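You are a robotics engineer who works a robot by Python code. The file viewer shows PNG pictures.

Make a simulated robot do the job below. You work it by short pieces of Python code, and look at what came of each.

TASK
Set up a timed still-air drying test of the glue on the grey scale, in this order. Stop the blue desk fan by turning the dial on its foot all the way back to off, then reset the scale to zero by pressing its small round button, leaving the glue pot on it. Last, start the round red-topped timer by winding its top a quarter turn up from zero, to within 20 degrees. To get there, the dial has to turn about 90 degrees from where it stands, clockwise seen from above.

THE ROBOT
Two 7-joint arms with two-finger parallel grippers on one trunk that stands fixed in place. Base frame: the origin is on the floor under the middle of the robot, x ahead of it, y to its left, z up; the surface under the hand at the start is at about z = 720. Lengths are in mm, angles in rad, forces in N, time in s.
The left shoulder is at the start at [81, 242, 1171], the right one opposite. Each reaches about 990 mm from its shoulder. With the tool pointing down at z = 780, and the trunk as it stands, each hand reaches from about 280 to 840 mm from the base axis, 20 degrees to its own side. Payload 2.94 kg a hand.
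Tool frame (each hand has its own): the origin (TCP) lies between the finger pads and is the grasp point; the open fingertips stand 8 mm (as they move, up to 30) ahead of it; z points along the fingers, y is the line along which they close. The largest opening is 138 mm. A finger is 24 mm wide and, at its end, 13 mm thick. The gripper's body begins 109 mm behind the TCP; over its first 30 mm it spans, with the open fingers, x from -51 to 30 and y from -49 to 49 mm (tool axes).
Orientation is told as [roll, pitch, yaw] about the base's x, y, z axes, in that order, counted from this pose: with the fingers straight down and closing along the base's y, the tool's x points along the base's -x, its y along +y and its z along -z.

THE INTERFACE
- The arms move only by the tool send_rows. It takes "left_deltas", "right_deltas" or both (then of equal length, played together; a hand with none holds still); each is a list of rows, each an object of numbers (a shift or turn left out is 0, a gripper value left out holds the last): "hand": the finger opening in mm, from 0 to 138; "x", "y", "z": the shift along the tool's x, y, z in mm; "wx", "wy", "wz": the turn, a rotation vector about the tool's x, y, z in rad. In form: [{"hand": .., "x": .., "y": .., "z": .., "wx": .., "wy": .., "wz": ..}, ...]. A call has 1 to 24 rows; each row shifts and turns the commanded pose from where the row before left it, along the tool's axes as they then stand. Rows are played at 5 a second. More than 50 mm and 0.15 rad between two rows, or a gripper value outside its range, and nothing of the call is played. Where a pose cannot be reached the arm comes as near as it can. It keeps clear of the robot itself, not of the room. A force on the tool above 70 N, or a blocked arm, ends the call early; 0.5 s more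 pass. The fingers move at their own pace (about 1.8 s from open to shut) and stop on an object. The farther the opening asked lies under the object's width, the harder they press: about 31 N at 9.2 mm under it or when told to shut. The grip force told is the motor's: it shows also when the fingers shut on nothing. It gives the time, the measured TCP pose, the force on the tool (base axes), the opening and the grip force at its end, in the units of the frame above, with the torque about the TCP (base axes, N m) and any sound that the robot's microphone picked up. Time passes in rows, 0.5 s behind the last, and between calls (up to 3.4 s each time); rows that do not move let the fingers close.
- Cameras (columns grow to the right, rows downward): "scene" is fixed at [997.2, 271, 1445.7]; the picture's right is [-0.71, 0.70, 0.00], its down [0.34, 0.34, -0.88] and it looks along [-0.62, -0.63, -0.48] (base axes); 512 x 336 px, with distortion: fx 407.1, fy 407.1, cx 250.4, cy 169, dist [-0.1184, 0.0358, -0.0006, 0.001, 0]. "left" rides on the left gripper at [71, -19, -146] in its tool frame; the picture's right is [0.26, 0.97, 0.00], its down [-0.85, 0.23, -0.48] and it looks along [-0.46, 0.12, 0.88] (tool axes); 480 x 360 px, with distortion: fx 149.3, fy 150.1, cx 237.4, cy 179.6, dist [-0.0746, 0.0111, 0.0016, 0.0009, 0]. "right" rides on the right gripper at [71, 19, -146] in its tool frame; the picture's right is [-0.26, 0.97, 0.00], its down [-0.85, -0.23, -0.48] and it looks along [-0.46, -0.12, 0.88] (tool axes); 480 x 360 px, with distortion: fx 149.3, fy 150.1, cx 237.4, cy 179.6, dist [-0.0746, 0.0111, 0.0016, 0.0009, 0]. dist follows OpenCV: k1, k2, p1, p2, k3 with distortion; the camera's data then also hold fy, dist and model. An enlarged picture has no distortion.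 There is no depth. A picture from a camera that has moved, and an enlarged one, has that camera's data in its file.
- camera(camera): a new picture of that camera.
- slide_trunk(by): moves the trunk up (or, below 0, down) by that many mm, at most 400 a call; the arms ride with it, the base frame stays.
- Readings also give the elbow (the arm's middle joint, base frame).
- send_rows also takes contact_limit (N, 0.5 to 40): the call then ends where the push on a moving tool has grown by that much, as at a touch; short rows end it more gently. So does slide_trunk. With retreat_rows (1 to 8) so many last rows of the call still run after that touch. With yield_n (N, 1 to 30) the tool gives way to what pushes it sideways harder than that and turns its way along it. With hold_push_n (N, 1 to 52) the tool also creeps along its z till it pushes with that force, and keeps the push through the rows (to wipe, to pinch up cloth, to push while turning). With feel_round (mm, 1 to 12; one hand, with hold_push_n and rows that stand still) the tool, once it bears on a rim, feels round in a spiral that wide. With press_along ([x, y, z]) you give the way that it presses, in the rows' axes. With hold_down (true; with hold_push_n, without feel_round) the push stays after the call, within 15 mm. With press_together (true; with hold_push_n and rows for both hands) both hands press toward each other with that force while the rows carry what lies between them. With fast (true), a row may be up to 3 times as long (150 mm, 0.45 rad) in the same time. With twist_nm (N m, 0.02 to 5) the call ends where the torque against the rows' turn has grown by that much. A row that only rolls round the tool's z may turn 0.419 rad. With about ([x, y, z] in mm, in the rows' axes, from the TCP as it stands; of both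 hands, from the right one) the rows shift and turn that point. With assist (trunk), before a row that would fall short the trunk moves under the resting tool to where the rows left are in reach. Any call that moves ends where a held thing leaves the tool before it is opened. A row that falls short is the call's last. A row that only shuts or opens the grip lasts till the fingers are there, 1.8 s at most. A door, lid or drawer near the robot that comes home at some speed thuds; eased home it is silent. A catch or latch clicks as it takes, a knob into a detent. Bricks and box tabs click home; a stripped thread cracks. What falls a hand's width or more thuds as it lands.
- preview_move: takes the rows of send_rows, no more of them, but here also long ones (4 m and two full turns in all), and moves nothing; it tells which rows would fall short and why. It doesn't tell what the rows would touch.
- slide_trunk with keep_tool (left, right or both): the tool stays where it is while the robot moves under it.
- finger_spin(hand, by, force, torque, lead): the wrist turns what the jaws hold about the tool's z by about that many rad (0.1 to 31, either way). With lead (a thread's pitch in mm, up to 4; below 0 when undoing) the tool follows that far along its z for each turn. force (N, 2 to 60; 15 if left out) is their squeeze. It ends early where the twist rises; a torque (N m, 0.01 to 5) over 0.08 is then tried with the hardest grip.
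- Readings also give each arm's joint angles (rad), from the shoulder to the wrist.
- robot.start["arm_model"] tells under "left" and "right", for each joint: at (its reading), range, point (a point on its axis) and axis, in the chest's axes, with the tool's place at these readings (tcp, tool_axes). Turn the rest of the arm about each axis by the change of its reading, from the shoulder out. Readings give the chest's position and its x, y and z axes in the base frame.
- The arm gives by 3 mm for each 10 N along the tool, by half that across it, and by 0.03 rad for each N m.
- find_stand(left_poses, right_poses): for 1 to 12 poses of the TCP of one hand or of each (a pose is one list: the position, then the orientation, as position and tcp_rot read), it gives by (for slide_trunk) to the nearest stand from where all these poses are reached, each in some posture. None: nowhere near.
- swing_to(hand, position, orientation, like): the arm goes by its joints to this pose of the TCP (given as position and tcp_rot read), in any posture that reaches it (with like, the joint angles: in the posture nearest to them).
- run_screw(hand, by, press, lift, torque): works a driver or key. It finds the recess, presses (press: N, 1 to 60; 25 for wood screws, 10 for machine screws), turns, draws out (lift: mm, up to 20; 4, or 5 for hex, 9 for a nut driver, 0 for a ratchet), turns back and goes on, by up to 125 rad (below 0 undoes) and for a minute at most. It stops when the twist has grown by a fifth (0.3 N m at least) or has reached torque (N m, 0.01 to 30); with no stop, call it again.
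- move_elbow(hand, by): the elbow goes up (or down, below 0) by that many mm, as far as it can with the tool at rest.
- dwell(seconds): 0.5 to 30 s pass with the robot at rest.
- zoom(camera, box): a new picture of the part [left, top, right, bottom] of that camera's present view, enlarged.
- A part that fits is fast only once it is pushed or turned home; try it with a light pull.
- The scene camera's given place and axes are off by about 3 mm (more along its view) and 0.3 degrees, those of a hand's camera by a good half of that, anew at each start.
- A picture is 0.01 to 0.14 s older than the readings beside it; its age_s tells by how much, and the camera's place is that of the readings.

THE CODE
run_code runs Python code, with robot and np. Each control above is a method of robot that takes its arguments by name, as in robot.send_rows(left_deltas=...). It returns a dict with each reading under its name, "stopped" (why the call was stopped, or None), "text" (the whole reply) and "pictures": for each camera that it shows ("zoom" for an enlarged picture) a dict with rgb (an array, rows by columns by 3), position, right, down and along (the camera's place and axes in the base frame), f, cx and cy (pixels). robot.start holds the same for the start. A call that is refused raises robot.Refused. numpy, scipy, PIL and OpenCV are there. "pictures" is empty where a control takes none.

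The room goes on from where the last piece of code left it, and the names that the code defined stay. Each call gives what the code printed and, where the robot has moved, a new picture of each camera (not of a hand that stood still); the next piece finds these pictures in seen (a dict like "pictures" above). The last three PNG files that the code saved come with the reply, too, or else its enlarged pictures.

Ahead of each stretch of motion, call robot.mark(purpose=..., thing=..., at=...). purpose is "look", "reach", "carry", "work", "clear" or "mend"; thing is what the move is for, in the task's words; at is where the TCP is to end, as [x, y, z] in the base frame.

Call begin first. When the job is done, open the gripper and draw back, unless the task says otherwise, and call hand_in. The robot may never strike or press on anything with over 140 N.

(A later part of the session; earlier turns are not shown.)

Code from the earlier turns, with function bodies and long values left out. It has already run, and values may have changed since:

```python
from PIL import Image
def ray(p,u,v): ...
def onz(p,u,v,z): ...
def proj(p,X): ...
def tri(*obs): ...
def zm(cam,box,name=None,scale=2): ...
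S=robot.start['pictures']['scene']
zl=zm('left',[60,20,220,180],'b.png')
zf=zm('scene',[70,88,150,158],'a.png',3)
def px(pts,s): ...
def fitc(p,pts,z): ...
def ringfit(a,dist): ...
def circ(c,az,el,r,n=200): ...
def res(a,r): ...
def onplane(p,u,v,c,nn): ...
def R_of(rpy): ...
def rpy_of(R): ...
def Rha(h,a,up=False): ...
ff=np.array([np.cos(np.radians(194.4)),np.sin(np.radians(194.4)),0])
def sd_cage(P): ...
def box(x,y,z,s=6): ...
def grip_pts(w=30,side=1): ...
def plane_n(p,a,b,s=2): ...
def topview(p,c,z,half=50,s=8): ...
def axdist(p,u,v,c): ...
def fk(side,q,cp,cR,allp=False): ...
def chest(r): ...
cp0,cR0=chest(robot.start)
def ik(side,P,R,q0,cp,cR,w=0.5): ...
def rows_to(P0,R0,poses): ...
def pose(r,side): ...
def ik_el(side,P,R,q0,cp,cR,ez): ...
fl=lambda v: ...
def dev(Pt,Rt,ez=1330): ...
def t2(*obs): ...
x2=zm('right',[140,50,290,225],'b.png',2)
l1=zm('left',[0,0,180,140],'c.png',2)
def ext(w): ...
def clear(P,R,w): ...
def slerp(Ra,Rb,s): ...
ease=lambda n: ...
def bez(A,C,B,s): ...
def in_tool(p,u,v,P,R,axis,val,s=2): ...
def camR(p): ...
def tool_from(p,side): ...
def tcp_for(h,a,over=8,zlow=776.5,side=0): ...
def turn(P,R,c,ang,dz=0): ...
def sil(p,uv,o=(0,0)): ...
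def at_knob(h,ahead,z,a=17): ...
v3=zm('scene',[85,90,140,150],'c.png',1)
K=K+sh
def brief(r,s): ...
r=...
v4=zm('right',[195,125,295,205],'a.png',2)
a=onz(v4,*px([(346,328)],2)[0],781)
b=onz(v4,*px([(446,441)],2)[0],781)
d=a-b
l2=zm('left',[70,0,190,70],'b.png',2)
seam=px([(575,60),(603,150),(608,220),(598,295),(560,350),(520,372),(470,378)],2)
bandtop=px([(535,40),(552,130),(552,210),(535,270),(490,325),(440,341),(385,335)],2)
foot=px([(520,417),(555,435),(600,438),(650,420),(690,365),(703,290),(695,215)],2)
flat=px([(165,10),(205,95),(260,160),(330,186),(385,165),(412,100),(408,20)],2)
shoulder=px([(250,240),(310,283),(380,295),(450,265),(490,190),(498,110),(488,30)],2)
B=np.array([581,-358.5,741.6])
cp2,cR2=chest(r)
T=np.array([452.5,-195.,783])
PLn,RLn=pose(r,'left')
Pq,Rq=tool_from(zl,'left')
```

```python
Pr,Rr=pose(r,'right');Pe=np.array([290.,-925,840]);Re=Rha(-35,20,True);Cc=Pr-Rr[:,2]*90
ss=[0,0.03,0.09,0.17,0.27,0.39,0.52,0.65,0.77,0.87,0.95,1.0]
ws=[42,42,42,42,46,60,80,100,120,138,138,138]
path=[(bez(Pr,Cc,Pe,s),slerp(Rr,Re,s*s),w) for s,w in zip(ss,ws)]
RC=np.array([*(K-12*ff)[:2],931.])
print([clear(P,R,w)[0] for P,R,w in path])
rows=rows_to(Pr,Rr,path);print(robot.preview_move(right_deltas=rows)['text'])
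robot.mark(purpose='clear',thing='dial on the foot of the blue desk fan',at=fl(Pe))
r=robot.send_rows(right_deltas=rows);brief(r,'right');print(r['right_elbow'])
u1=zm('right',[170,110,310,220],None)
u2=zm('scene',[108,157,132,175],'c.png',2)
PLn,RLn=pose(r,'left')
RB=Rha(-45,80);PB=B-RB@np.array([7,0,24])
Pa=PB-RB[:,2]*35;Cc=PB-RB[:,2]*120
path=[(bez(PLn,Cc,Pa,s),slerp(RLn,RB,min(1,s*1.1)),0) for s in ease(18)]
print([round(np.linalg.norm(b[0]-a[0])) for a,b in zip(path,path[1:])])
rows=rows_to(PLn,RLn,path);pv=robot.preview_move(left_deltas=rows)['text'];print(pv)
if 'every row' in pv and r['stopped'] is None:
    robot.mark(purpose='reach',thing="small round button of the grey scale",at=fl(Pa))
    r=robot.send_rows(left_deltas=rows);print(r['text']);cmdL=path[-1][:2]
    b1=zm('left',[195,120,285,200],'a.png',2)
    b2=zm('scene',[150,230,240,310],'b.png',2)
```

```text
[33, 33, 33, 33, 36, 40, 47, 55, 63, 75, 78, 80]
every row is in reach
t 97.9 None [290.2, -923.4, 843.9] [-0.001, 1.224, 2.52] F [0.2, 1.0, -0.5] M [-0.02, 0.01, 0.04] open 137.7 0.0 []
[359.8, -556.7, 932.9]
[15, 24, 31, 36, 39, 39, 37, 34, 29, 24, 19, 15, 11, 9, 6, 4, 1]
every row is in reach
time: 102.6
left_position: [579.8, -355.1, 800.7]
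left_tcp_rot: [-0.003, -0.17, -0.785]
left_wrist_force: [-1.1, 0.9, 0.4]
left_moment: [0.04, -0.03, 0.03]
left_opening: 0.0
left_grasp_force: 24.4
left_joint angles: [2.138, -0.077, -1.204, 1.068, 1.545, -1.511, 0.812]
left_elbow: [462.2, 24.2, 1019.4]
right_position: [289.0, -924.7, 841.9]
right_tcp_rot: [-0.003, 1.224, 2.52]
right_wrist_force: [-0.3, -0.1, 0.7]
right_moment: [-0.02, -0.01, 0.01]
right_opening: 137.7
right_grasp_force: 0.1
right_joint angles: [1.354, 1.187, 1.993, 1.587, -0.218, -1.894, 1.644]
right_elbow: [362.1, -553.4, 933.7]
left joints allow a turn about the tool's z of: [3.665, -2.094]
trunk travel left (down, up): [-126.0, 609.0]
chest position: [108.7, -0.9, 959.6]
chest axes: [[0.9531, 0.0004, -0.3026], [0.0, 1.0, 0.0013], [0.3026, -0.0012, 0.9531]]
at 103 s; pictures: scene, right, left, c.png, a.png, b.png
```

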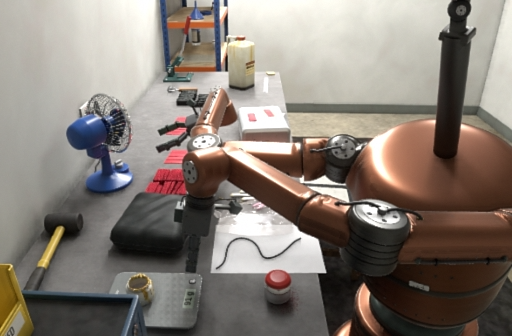

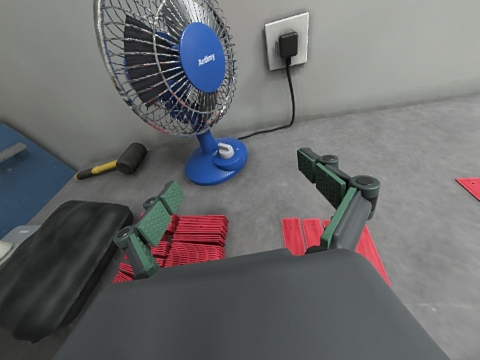

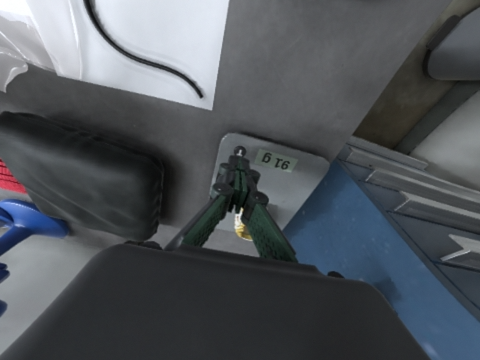

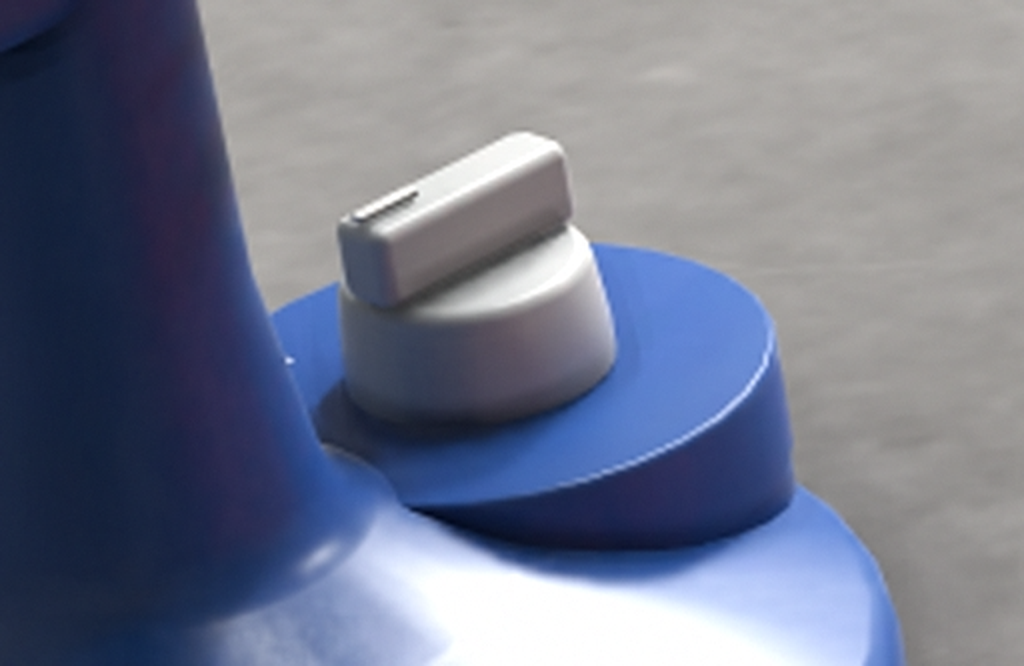

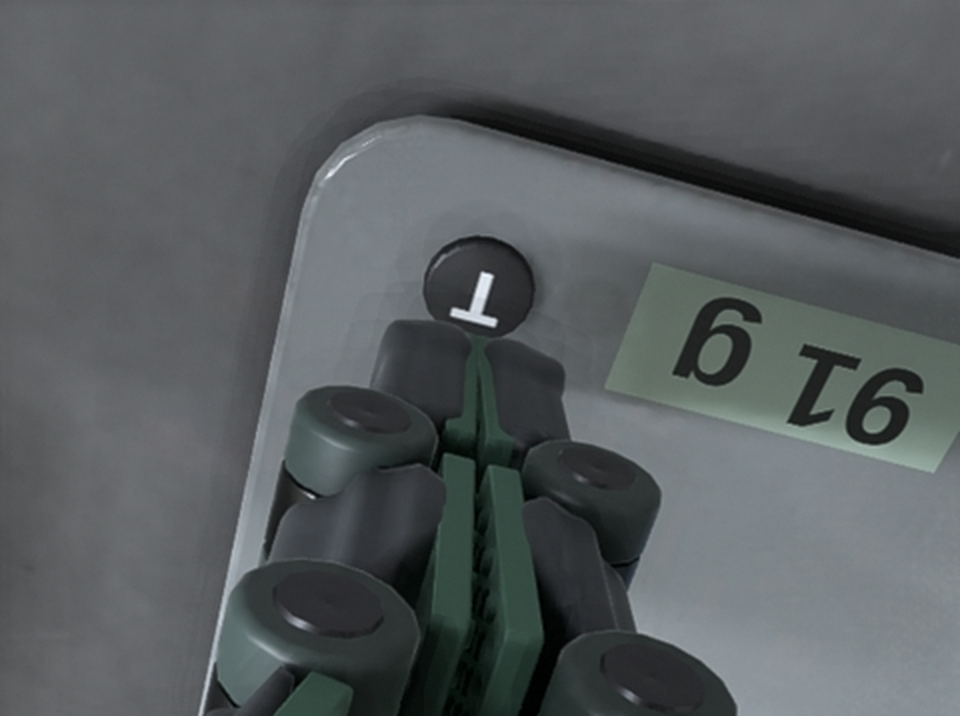

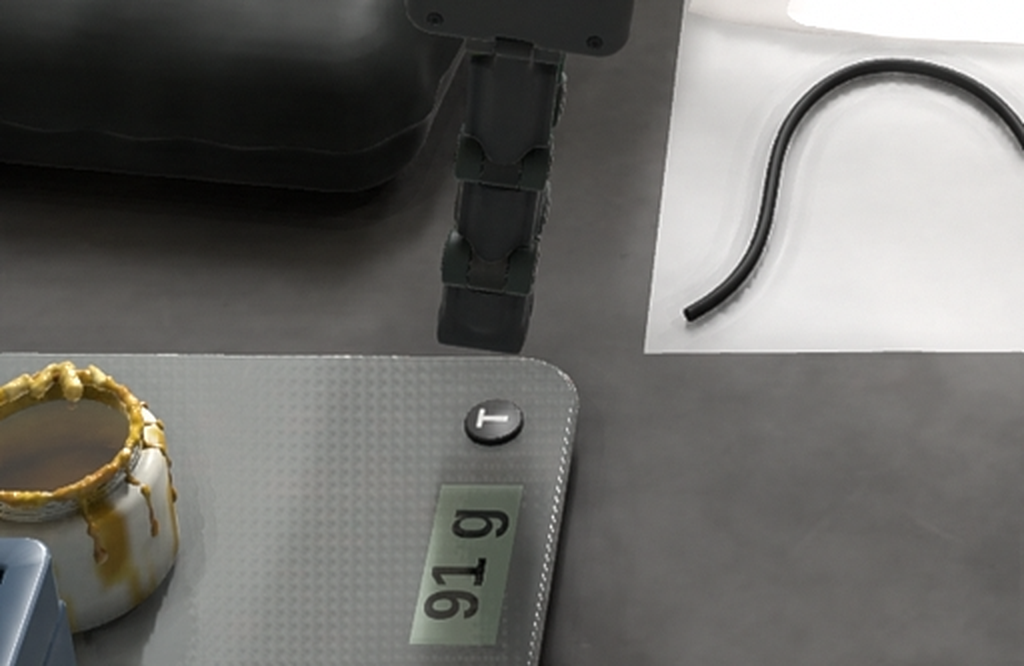

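```python
for e,z in ((((385,243),(560,150)),779),(((395,305),(570,222)),769)):
    a,b=[onz(u2,*px([q],2)[0],z) for q in e];d=a-b;print('bar',np.degrees(np.arctan2(d[1],d[0])))
u3=zm('right',[205,130,255,175],'a.png',2)
u4=zm('right',[80,0,260,150],'b.png',2)
u5=zm('scene',[85,90,140,150])
Image.fromarray(np.hstack([v3['rgb'],u5['rgb'],zf['rgb']])).save('c.png')
Pq,Rq=tool_from(b1,'left');print(Pq,cmdL[0])
print('tip',in_tool(b1,479,337,Pq,Rq,0,11.5))
print('button',t2((b1,480,289),(l1,211,450)),t2((b1,480,289),(zl,414,356)))
for z in (738,741.6,745): X=onz(b1,*px([(480,289)],2)[0],z);print(z,X,Rq.T@(X-Pq))
print('scene: button',in_tool(b2,494,420,Pq,Rq,1,0),'tip',in_tool(b2,438,343,Pq,Rq,1,12),in_tool(b2,521,353,Pq,Rq,1,12))
```

```text
bar 15.371511163479909
bar 10.65652972251615
[ 578.445 -355.869  802.098] [ 578.63  -356.13   800.919]
tip [11.5    0.057 27.161]
button (array([ 579.987, -355.837,  743.978]), [0.19270765148992983, 0.1927076514901222]) (array([ 580.862, -356.345,  743.777]), [0.6239491131375978, 0.623949113137586])
738 [ 582.777 -357.589  738.   ] [ 6.913  2.152 63.858]
741.6 [ 581.221 -356.569  741.6  ] [ 8.082  1.754 59.998]
745 [ 579.751 -355.606  745.   ] [ 9.186  1.378 56.353]
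scene: button [ 9.669  0.    75.646] tip [-9.472 12.    36.015] [15.126 12.    35.44 ]
at 103 s; pictures: a.png, b.png, c.png
```

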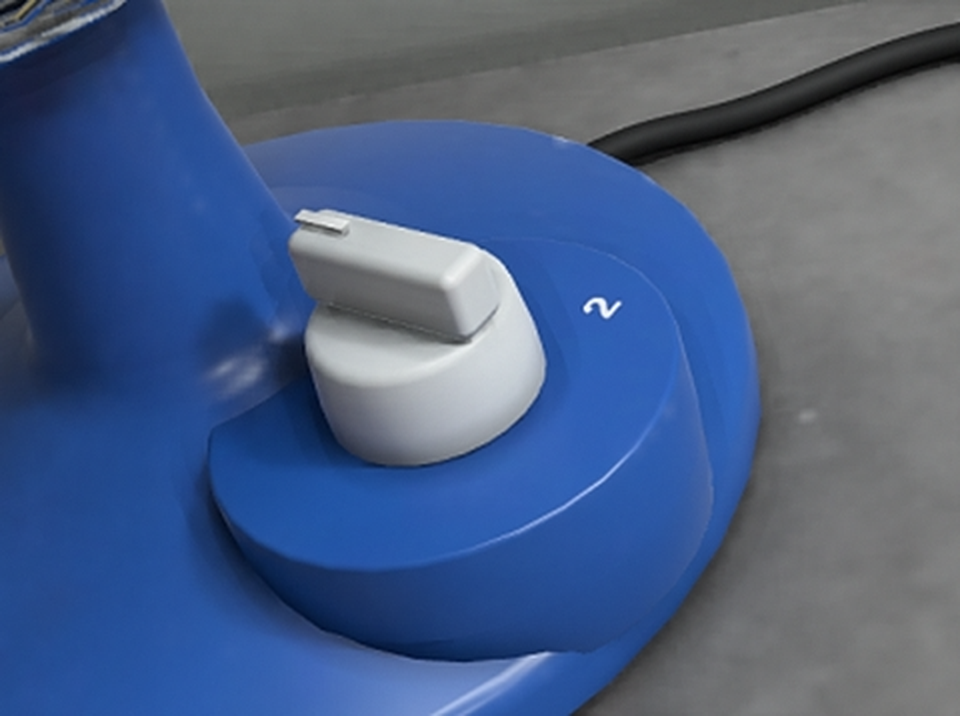

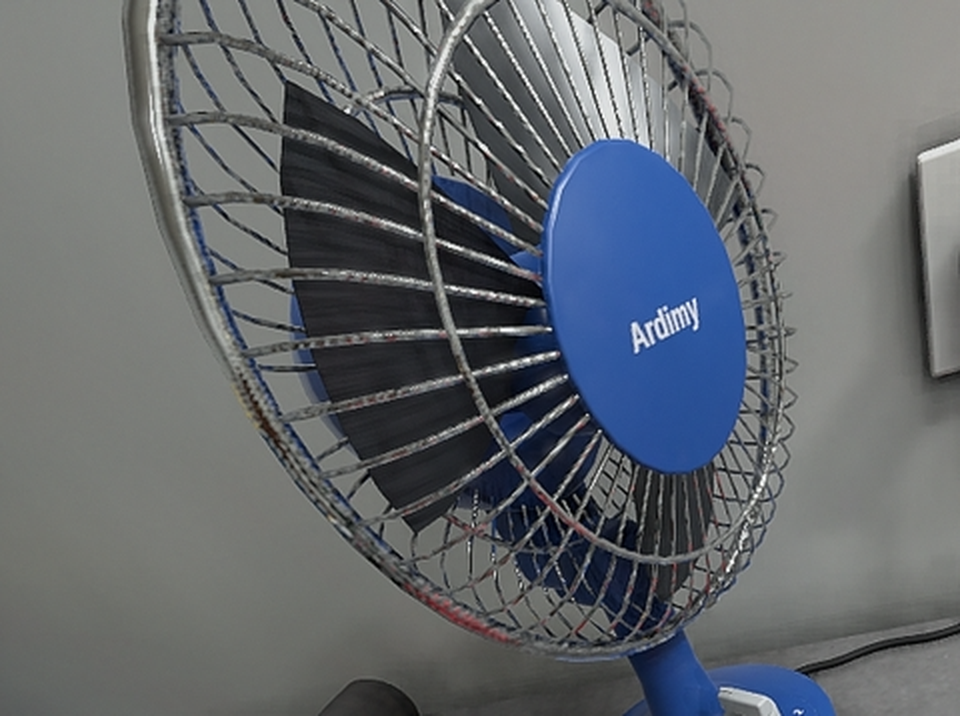

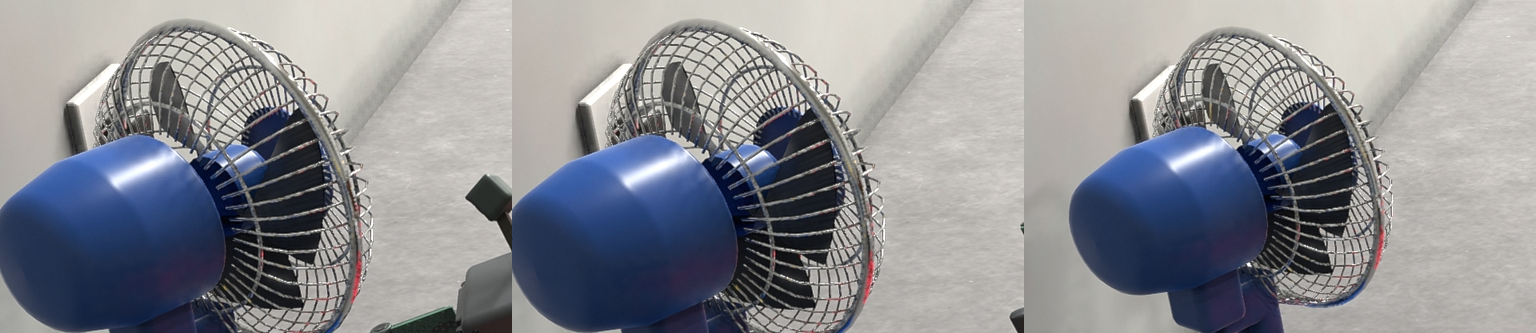

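```python
seatU=px([(210,455),(235,520),(300,560),(380,571),(470,554),(560,513),(635,450),(675,380),(676,320),(640,270),(570,242)],2)
c,_=fitc(u3,seatU,758);m=onz(u3,*px([(602,308)],2)[0],758)[:2]-c[:2];m2=np.degrees(np.arctan2(m[1],m[0]))
bs=[]
for e in (((293,238),(445,284)),((335,211),(470,243))):
    a,b=[onz(u3,*px([q],2)[0],782) for q in e];d=a-b;bs.append(np.degrees(np.arctan2(d[1],d[0])))
print(c,m2,bs,np.mean(bs)-m2)
if np.mean(bs)-m2>113:
    P0_,R0b=cmdL
    rows=[dict(x=0.5,y=0.8,z=12.),dict(x=0.5,y=0.7,z=12.)]+[dict(z=2.)]*7+[dict(z=-8.),dict(z=-15.)]
    robot.mark(purpose='work',thing="small round button of the grey scale",at=fl(P0_+R0b[:,2]*34))
    r=robot.send_rows(left_deltas=rows,contact_limit=5,retreat_rows=2);print(r['text'])
    b3=zm('scene',[150,230,240,310],'b.png',2)
```

```text
[ 429.517 -988.964   34.29 ] -103.5912926105901 [np.float64(11.142938124999544), np.float64(13.950344252869382)] 116.13793379952456
time: 106.5
left_position: [580.6, -354.7, 780.7]
left_tcp_rot: [-0.003, -0.17, -0.785]
left_wrist_force: [0.6, 0.0, 0.4]
left_moment: [-0.01, 0.03, 0.0]
left_opening: 0.0
left_grasp_force: 24.5
left_joint angles: [2.103, -0.086, -1.215, 1.07, 1.515, -1.496, 0.81]
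left_elbow: [467.4, 24.6, 1005.1]
right_position: [289.0, -924.8, 841.8]
right_tcp_rot: [-0.003, 1.224, 2.52]
right_wrist_force: [-0.1, -0.4, 0.2]
right_moment: [0.01, -0.03, -0.03]
right_opening: 137.7
right_grasp_force: 0.1
right_joint angles: [1.354, 1.187, 1.993, 1.587, -0.218, -1.894, 1.644]
right_elbow: [362.1, -553.4, 933.7]
left joints allow a turn about the tool's z of: [3.665, -2.094]
a touch in row 10; it went on from row 11
trunk travel left (down, up): [-127.0, 607.0]
chest position: [108.8, -1.0, 959.6]
chest axes: [[0.9531, 0.0004, -0.3027], [0.0, 1.0, 0.0014], [0.3027, -0.0013, 0.9531]]
heard: click
at 106 s; pictures: scene, left, b.png
```

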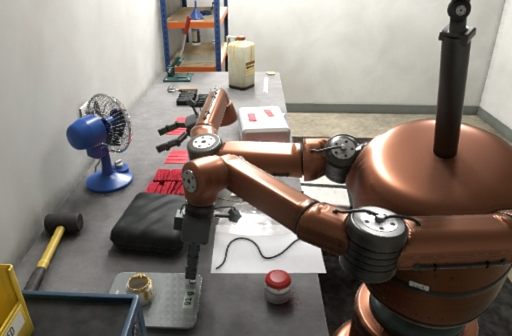

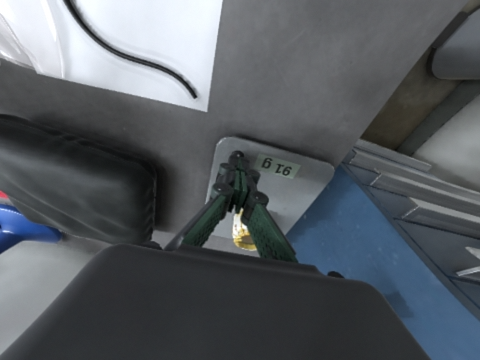

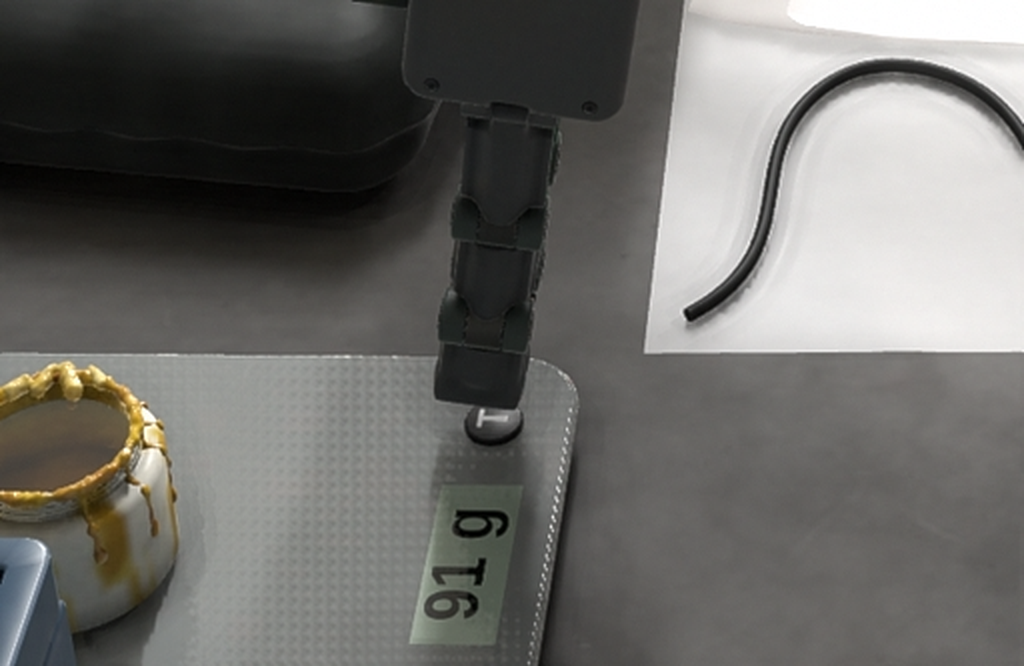

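```python
c=robot.camera(camera='scene')
b3=zm('scene',[150,230,240,310],'b.png',2)
b4=zm('left',[215,130,315,200],'a.png',2)
```

```text
at 106 s; pictures: b.png, a.png
```

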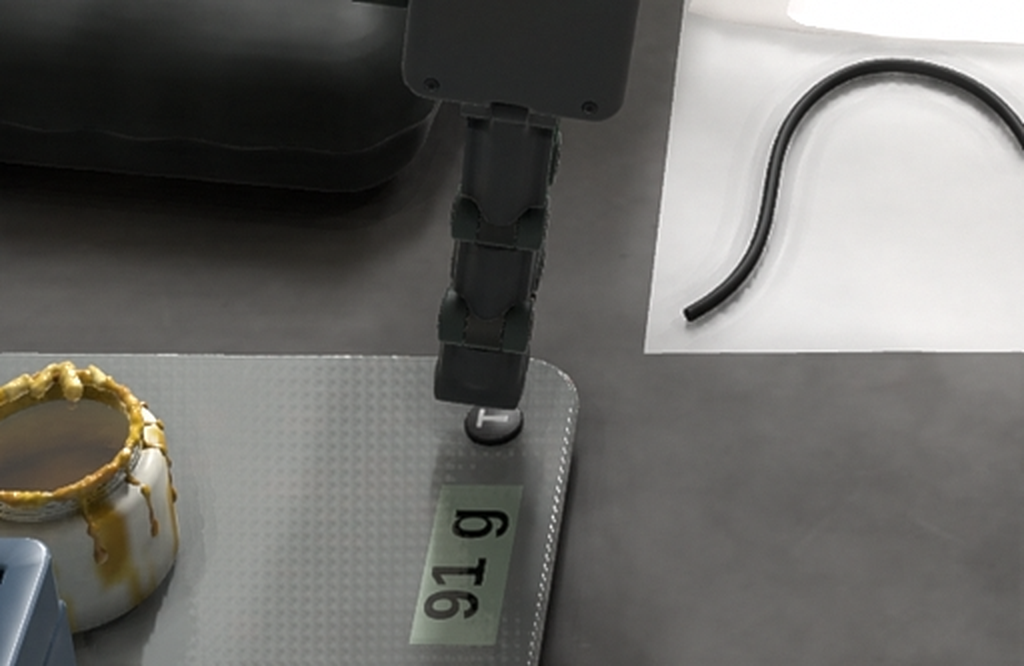

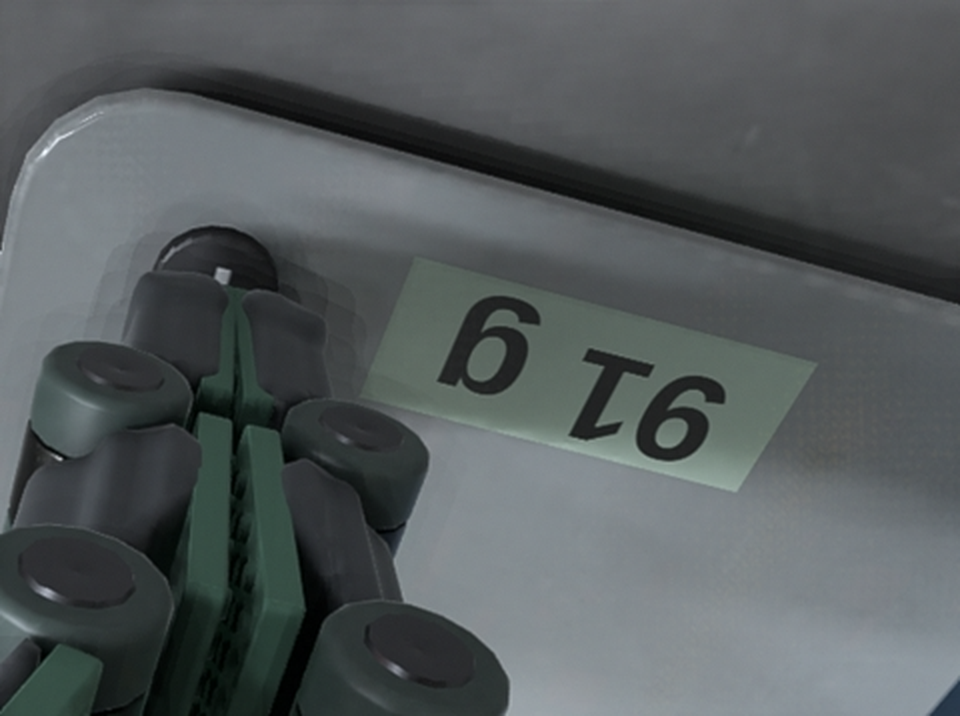

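```python
r=robot.dwell(seconds=2);brief(r,'left')
b3=zm('scene',[150,230,240,310],'b.png',2)
```

```text
t 108.5 None [580.5, -354.9, 780.8] [-0.003, -0.17, -0.785] F [0.7, 1.1, -0.2] M [-0.03, 0.0, 0.06] open 0.0 25.0 []
at 108 s; pictures: scene, b.png
```

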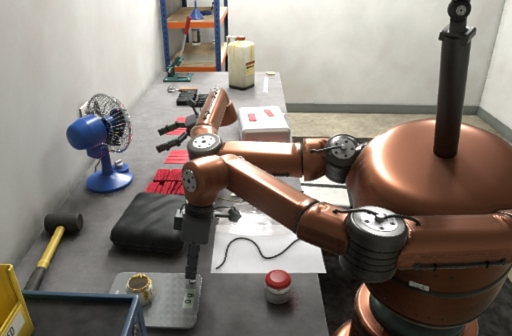

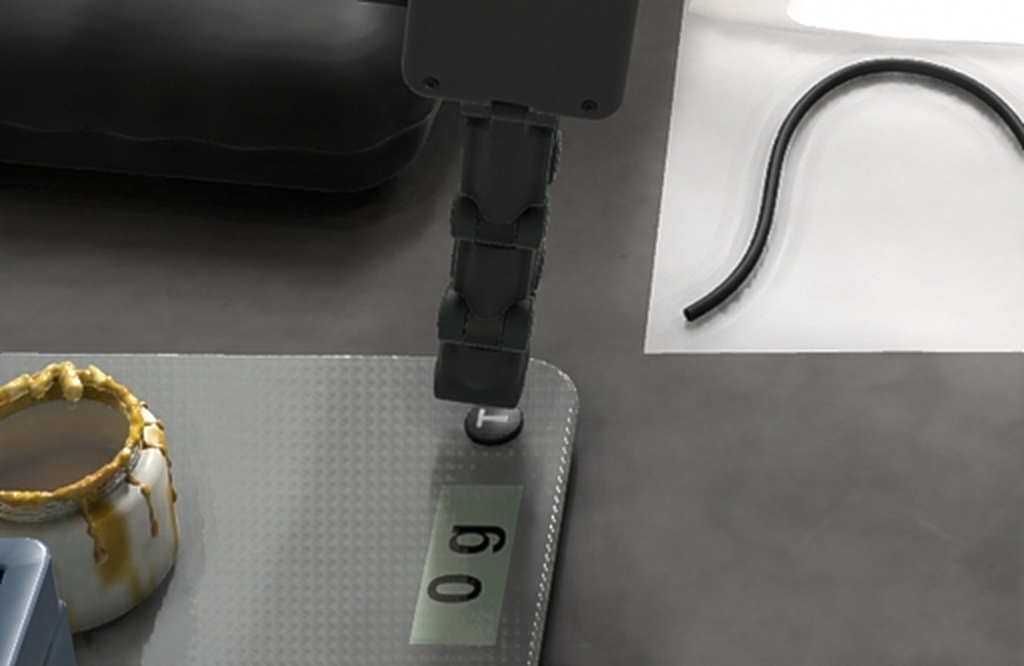

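```python
t0=zm('scene',[255,262,301,310],'c.png',2)
PLn,RLn=pose(r,'left');RT=R_of([0,0,0.]);Pa=np.array([452.5,-195,826.])
def bez3(A,B_,C,D,s): return (1-s)**3*A+3*s*(1-s)**2*B_+3*s*s*(1-s)*C+s**3*D
path=[(bez3(PLn,PLn+[-8,8,65],Pa+[10,-12,45],Pa,s),slerp(RLn,RT,s),84 if s>0.08 else 0) for s in ease(13)]
rows=rows_to(PLn,RLn,path);pv=robot.preview_move(left_deltas=rows)['text'];print(pv,[p[0].round() for p in path])
if 'every row' in pv:
    robot.mark(purpose='reach',thing="round red-topped timer",at=fl(Pa))
    r=robot.send_rows(left_deltas=rows);print(r['text']);cmdL=path[-1][:2]
    t1=zm('left',[170,100,310,220],'a.png',2)
    t2_=zm('scene',[235,225,325,315],'b.png',2)
```

```text
every row is in reach [array([ 580., -354.,  784.]), array([ 578., -352.,  792.]), array([ 573., -346.,  803.]), array([ 563., -334.,  817.]), array([ 548., -315.,  830.]), array([ 528., -290.,  841.]), array([ 507., -263.,  847.]), array([ 487., -238.,  849.]), array([ 471., -218.,  846.]), array([ 461., -205.,  840.]), array([ 455., -198.,  833.]), array([ 453., -196.,  828.]), array([ 452., -195.,  826.])]
time: 111.5
left_position: [453.1, -194.0, 825.8]
left_tcp_rot: [0.001, -0.008, -0.006]
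left_wrist_force: [0.9, 0.0, -0.2]
left_moment: [0.0, -0.01, -0.02]
left_opening: 84.2
left_grasp_force: 0.0
left_joint angles: [2.065, 0.302, -1.122, 1.866, 1.77, -1.674, 2.025]
left_elbow: [517.8, 155.2, 1036.3]
right_position: [288.9, -924.7, 841.9]
right_tcp_rot: [-0.003, 1.224, 2.52]
right_wrist_force: [-0.2, 0.3, -0.4]
right_moment: [-0.03, 0.0, -0.04]
right_opening: 137.7
right_grasp_force: 0.1
right_joint angles: [1.356, 1.19, 1.99, 1.587, -0.218, -1.895, 1.648]
right_elbow: [361.2, -554.8, 931.1]
left joints allow a turn about the tool's z of: [5.061, -1.571]
trunk travel left (down, up): [-127.0, 607.0]
chest position: [110.6, -1.7, 956.9]
chest axes: [[0.9524, 0.0004, -0.3048], [0.0, 1.0, 0.0011], [0.3048, -0.0011, 0.9524]]
at 111 s; pictures: scene, left, c.png, a.png, b.png
```

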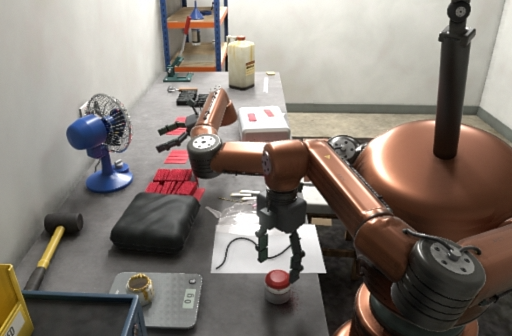

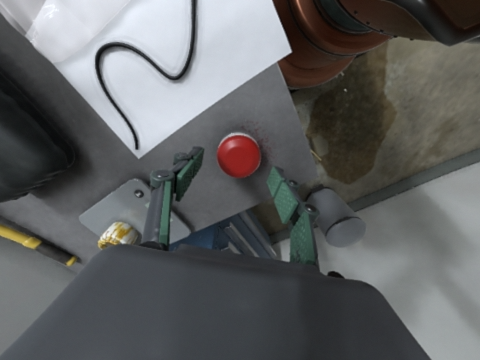

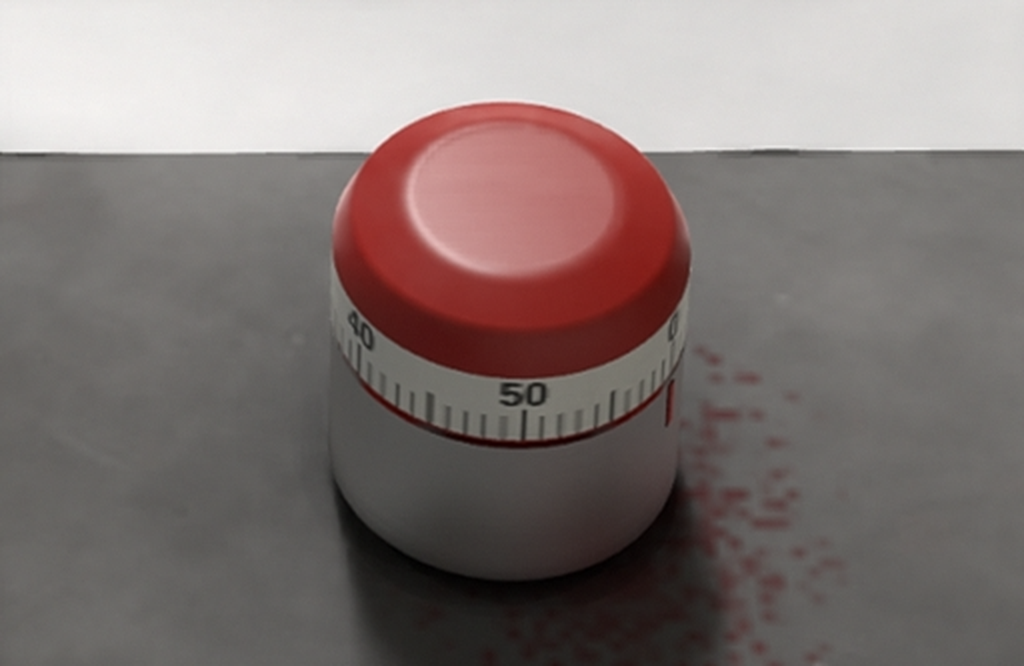

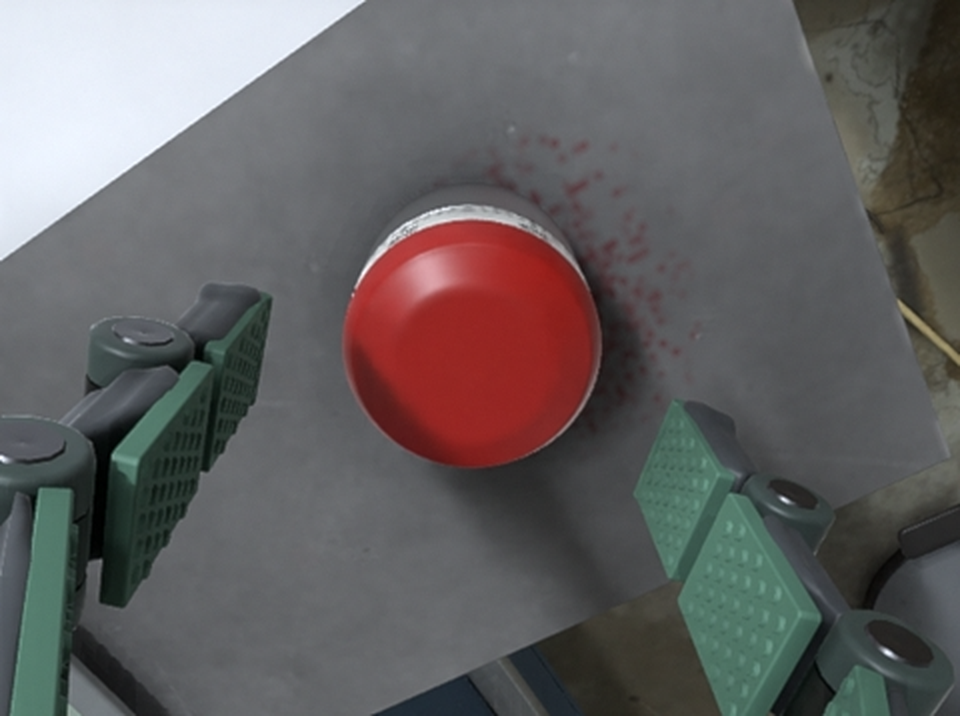

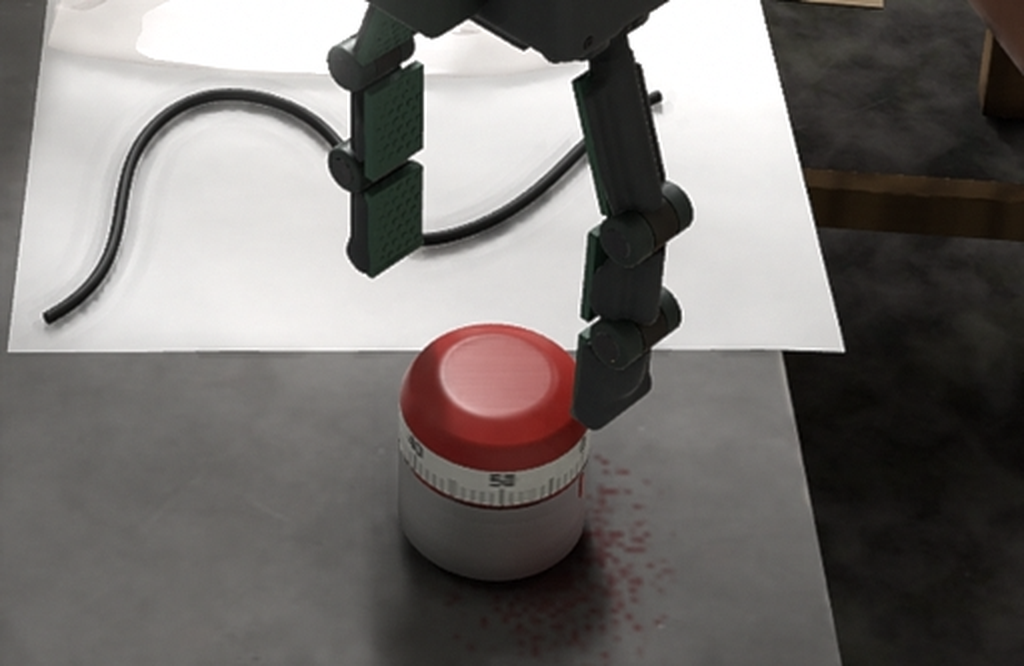

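```python
Pq,Rq=tool_from(t1,'left');print(Pq,rpy_of(Rq))
bt=px([(355,292),(385,252),(425,228),(470,220),(520,229),(565,255),(592,298),(599,350),(587,400),(548,444)],2)
for z in (764,768,772): print(z,fitc(t1,bt,z),fitc(l2,bandtop,z)[0])
print('tips',in_tool(t1,270,297,Pq,Rq,0,11.5),in_tool(t1,254,398,Pq,Rq,0,-11.5),in_tool(t1,675,402,Pq,Rq,0,11.5),in_tool(t1,635,493,Pq,Rq,0,-11.5))
# scene offset from the fingertip corners
for e in (20,23,26):
    o=[px([q],2)[0]-proj(t2_,Pq+Rq@np.array(X)) for q,X in (((372,277),(-11.5,-42,e)),((422,243),(11.5,-42,e)))]
    o=np.mean(o,0)
    sm=px([(402,462),(425,488),(460,503),(500,508),(540,502),(572,484),(587,462)],2)-o
    f=lambda z:fitc(t2_,sm,z)[0]
    zz=min(np.arange(740,770,0.5),key=lambda z:np.linalg.norm(f(z)[:2]-[452.5,-195]));print(e,o,zz,f(zz))
sm0=px([(338,350),(370,392),(430,430),(480,443),(525,446),(580,440),(630,415),(670,375)],2)
bt0=px([(333,275),(365,325),(430,365),(480,376),(525,378),(580,372),(630,350),(675,305)],2)
sh0=px([(345,225),(375,275),(430,312),(480,327),(525,330),(580,320),(630,295),(672,245)],2)
for n,pts in (('seam',sm0),('bandtop',bt0),('shoulder',sh0)):
    print(n,[(z,fitc(t0,pts,z)[0]) for z in {'seam':(745,750),'bandtop':(760,765),'shoulder':(770,775)}[n]])
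```

```text
[ 452.947 -195.433  828.121] [-0.001 -0.009 -0.004]
764 (array([ 456.036, -192.98 ,   32.694]), np.float64(0.2566924391934239)) [ 450.914 -199.708   32.072]
768 (array([ 454.602, -193.391,   32.063]), np.float64(0.2517417653420525)) [ 452.01  -196.818   31.555]
772 (array([ 453.168, -193.802,   31.433]), np.float64(0.2467910914906933)) [ 453.107 -193.928   31.039]
tips [ 11.5   -43.45   25.821] [-11.5   -43.389  26.81 ] [11.5   43.008 25.509] [-11.5    42.597  25.528]
20 [ 1.607 20.611] 760.0 [ 451.845 -194.364   32.346]
23 [ 1.712 17.047] 757.0 [ 451.828 -194.348   32.428]
26 [ 1.817 13.493] 754.0 [ 451.811 -194.332   32.51 ]
seam [(745, array([ 453.274, -190.205,   31.18 ])), (750, array([ 457.156, -186.914,   30.957]))]
bandtop [(760, array([ 452.938, -191.258,   31.574])), (765, array([ 456.907, -187.887,   31.344]))]
shoulder [(770, array([ 453.813, -190.503,   28.894])), (775, array([ 457.834, -187.088,   28.68 ]))]
at 111 s; pictures: none, as the robot has not moved
```

```python
P0_,R0b=cmdL;Pg=np.array([452.8,-194.3,787.])
path=[(P0_+(Pg-P0_)*s,RT,w) for s,w in ((0.15,80),(0.42,76),(0.7,74),(0.9,72),(1,72),(1,50),(1,50))]
robot.mark(purpose='reach',thing="round red-topped timer",at=fl(Pg))
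r=robot.send_rows(left_deltas=rows_to(P0_,R0b,path));brief(r,'left');cmdL=path[-1][:2]
t3=zm('left',[170,110,310,230],'a.png',2)
t4=zm('scene',[250,255,306,310],'b.png',2)
```

```text
t 113.7 None [454.4, -194.2, 787.2] [0.001, 0.001, -0.005] F [0.7, 1.2, 0.7] M [0.12, -0.02, 0.0] open 61.6 31.1 []
at 114 s; pictures: scene, left, a.png, b.png
```

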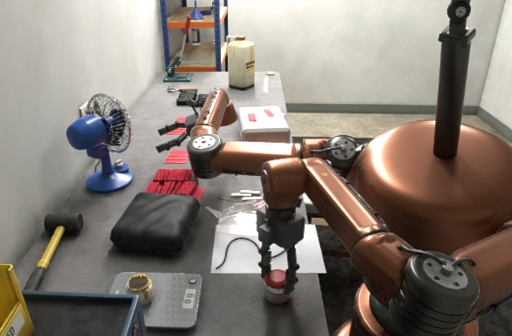

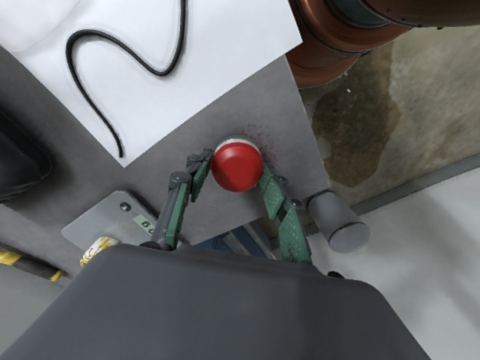

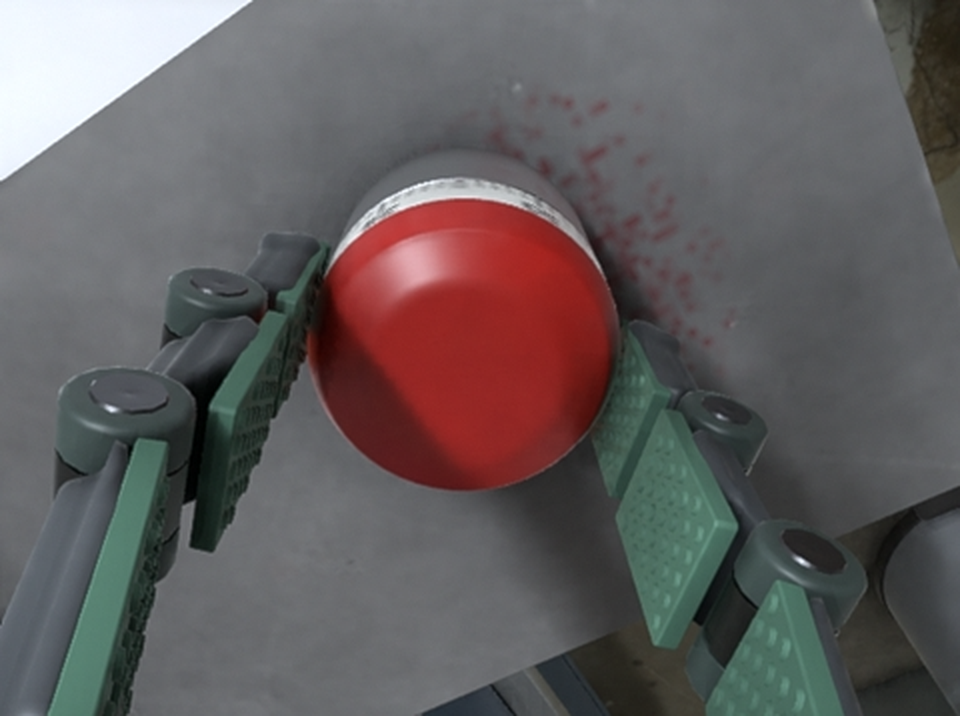

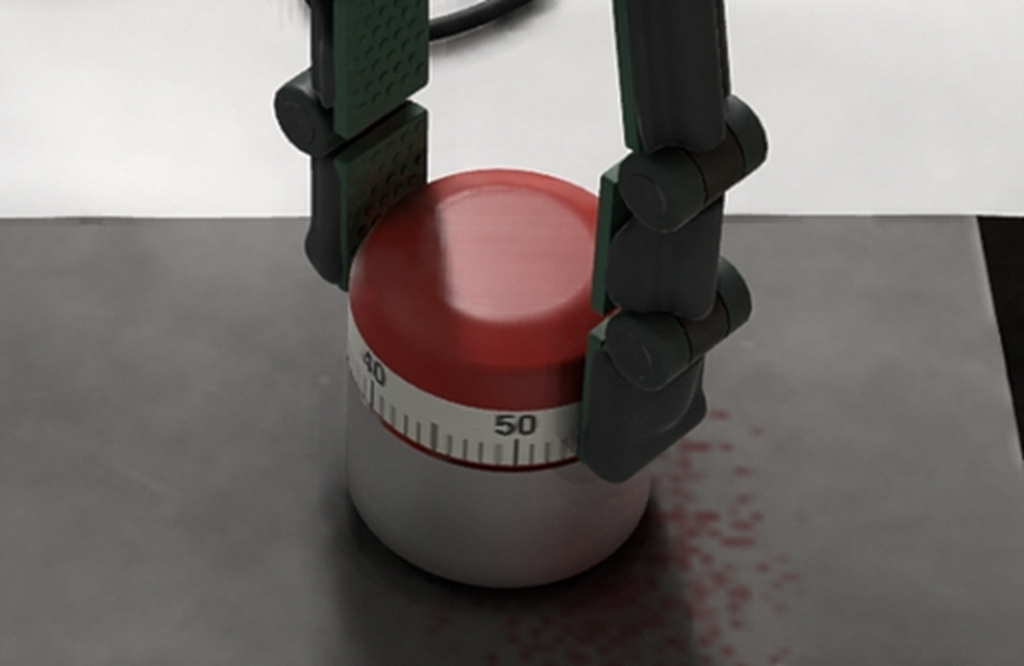

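```python
t5=zm('scene',[272,280,296,298],'a.png',2)
Pq,Rq=tool_from(t3,'left')
sm=px([(352,380),(375,418),(420,448),(470,465),(515,469),(560,464)],2)
for z in (747,749,751): print(z,fitc(t4,sm,z))
c=fitc(t4,sm,749)[0]
o,d=ray(t4,*px([(579,461)],2)[0]);X=o+d*(c[1]+31.0-o[1])/d[1];print('near corner',X,X-np.r_[c[:2],749])
o,d=ray(t4,*px([(345,291)],2)[0]);X=o+d*(c[1]-31.0-o[1])/d[1];print('far corner',X,X-np.r_[c[:2],749])
print(in_tool(t3,329,246,Pq,Rq,0,11.5),in_tool(t3,630,322,Pq,Rq,0,11.5))
```

```text
747 (array([ 454.302, -190.804,   31.639]), np.float64(0.1429619092235896))
749 (array([ 455.856, -189.482,   31.548]), np.float64(0.14255268664101295))
751 (array([ 457.41 , -188.16 ,   31.458]), np.float64(0.14214346405842937))
near corner [ 467.98  -158.482  750.244] [12.124 31.     1.244]
far corner [ 469.199 -220.482  752.801] [ 13.342 -31.      3.801]
[ 11.5   -31.718  28.792] [11.5   33.669 29.994]
at 114 s; pictures: a.png
```

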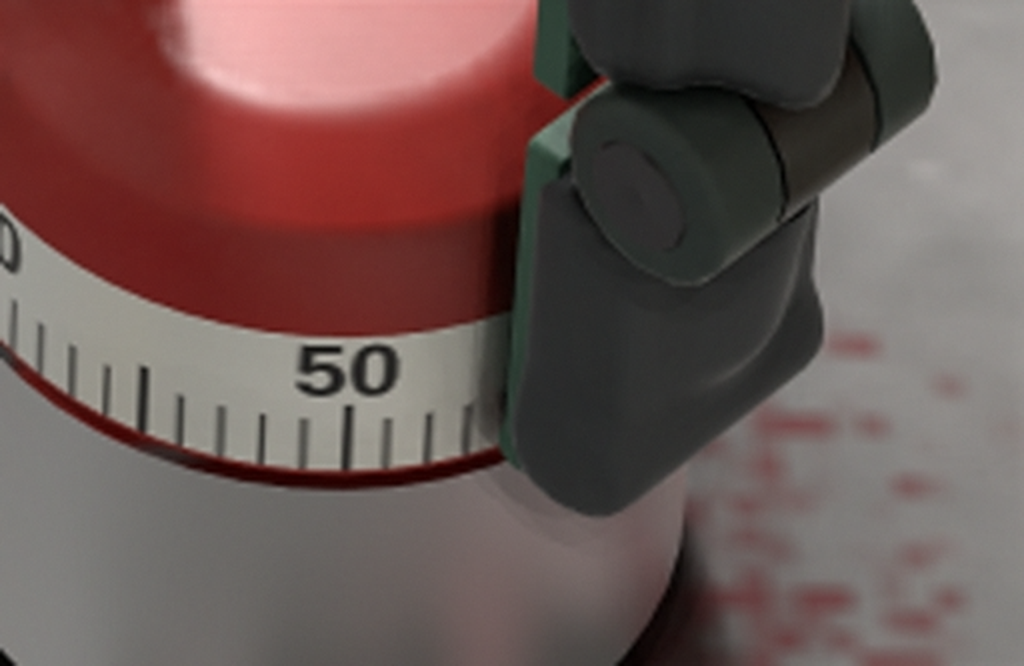

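```python
robot.mark(purpose='work',thing="round red-topped timer",at=fl(Pg))
rows=[{},{},{}]+[dict(wz=float(np.radians(a))) for a in (2,5,7,7,6,3)]
rows=[r_ if r_ else dict(z=0.) for r_ in rows]
r=robot.send_rows(left_deltas=rows,hold_push_n=13,hold_down=True);print(r['text'])
t6=zm('scene',[255,262,301,310],'b.png',2)
```

```text
time: 116.1
left_position: [454.2, -194.7, 787.1]
left_tcp_rot: [0.002, -0.004, -0.52]
left_wrist_force: [-0.7, -0.4, 12.9]
left_still pressing with: 13
left_moment: [0.14, 0.07, 0.0]
left_opening: 61.6
left_grasp_force: 31.1
left_joint angles: [1.99, 0.279, -1.162, 1.887, 1.686, -1.658, 1.52]
left_elbow: [520.2, 155.8, 1008.0]
right_position: [288.4, -924.6, 843.7]
right_tcp_rot: [-0.003, 1.223, 2.521]
right_wrist_force: [0.2, 0.5, 0.2]
right_moment: [0.0, 0.04, 0.02]
right_opening: 137.7
right_grasp_force: 0.2
right_joint angles: [1.358, 1.19, 1.986, 1.587, -0.22, -1.897, 1.651]
right_elbow: [360.0, -555.4, 929.6]
left joints allow a turn about the tool's z of: [4.363, -2.094]
trunk travel left (down, up): [-127.0, 607.0]
chest position: [109.3, -0.0, 958.5]
chest axes: [[0.9527, 0.0002, -0.3041], [0.0, 1.0, 0.0007], [0.3041, -0.0006, 0.9527]]
at 116 s; pictures: scene, left, b.png
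```

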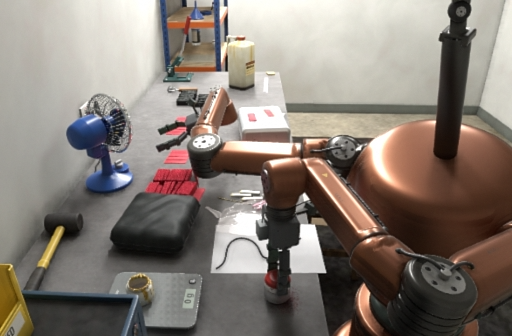

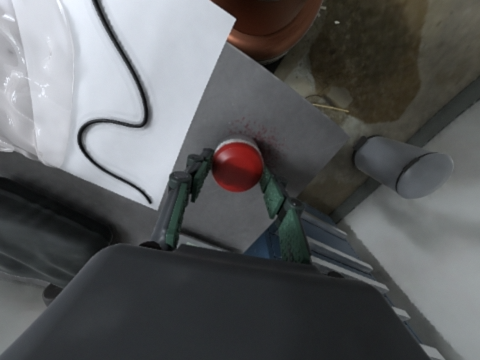

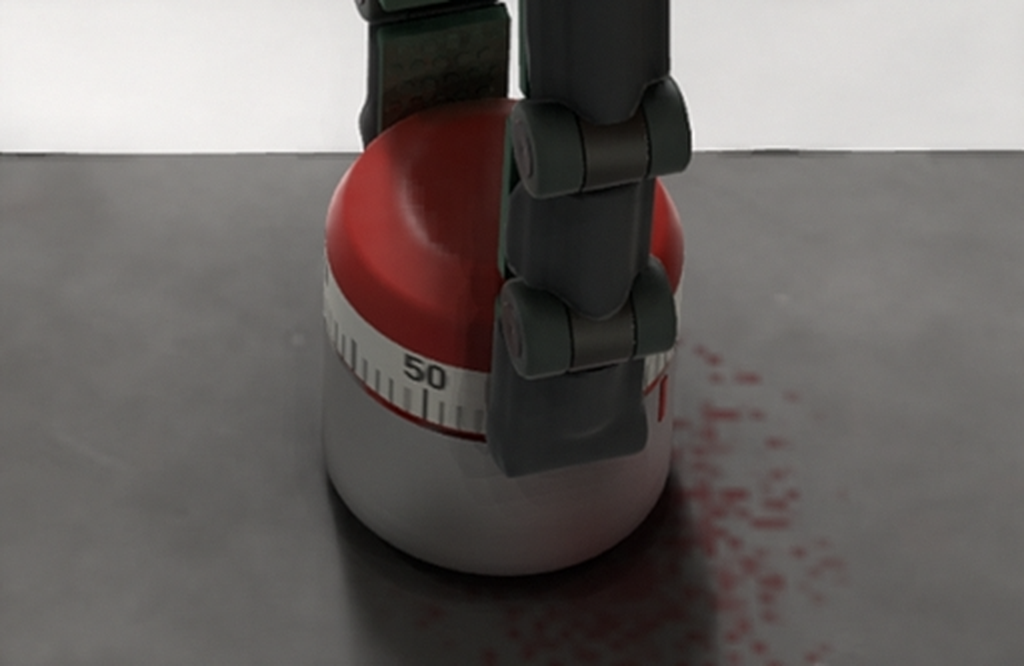

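```python
robot.mark(purpose='work',thing="round red-topped timer",at=fl(Pg))
rows=[dict(wz=float(np.radians(a))) for a in (3,6,8,8.5,8.5,8.5,8,6.5,3.5,1)]
r=robot.send_rows(left_deltas=rows,hold_push_n=13);print(r['text'])
t7=zm('scene',[255,262,301,310],'b.png',2)
t8=zm('left',[200,118,280,178],'a.png',2)
```

```text
time: 118.6
left_position: [452.6, -195.1, 786.6]
left_tcp_rot: [0.002, -0.008, -1.595]
left_wrist_force: [-2.5, -1.1, 13.7]
left_moment: [0.09, 0.03, 0.04]
left_opening: 61.6
left_grasp_force: 30.7
left_joint angles: [1.951, 0.267, -1.129, 1.892, 1.658, -1.698, 0.449]
left_elbow: [521.1, 154.3, 989.9]
right_position: [288.1, -924.7, 843.7]
right_tcp_rot: [-0.005, 1.223, 2.519]
right_wrist_force: [0.1, 0.0, 0.4]
right_moment: [-0.02, 0.02, -0.01]
right_opening: 137.7
right_grasp_force: 0.1
right_joint angles: [1.358, 1.192, 1.986, 1.587, -0.22, -1.897, 1.651]
right_elbow: [360.0, -555.4, 929.6]
left joints allow a turn about the tool's z of: [3.316, -2.618]
trunk travel left (down, up): [-127.0, 607.0]
chest position: [109.2, -0.1, 958.5]
chest axes: [[0.9527, 0.0001, -0.304], [0.0001, 1.0, 0.0007], [0.304, -0.0007, 0.9527]]
at 119 s; pictures: scene, left, b.png, a.png
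```

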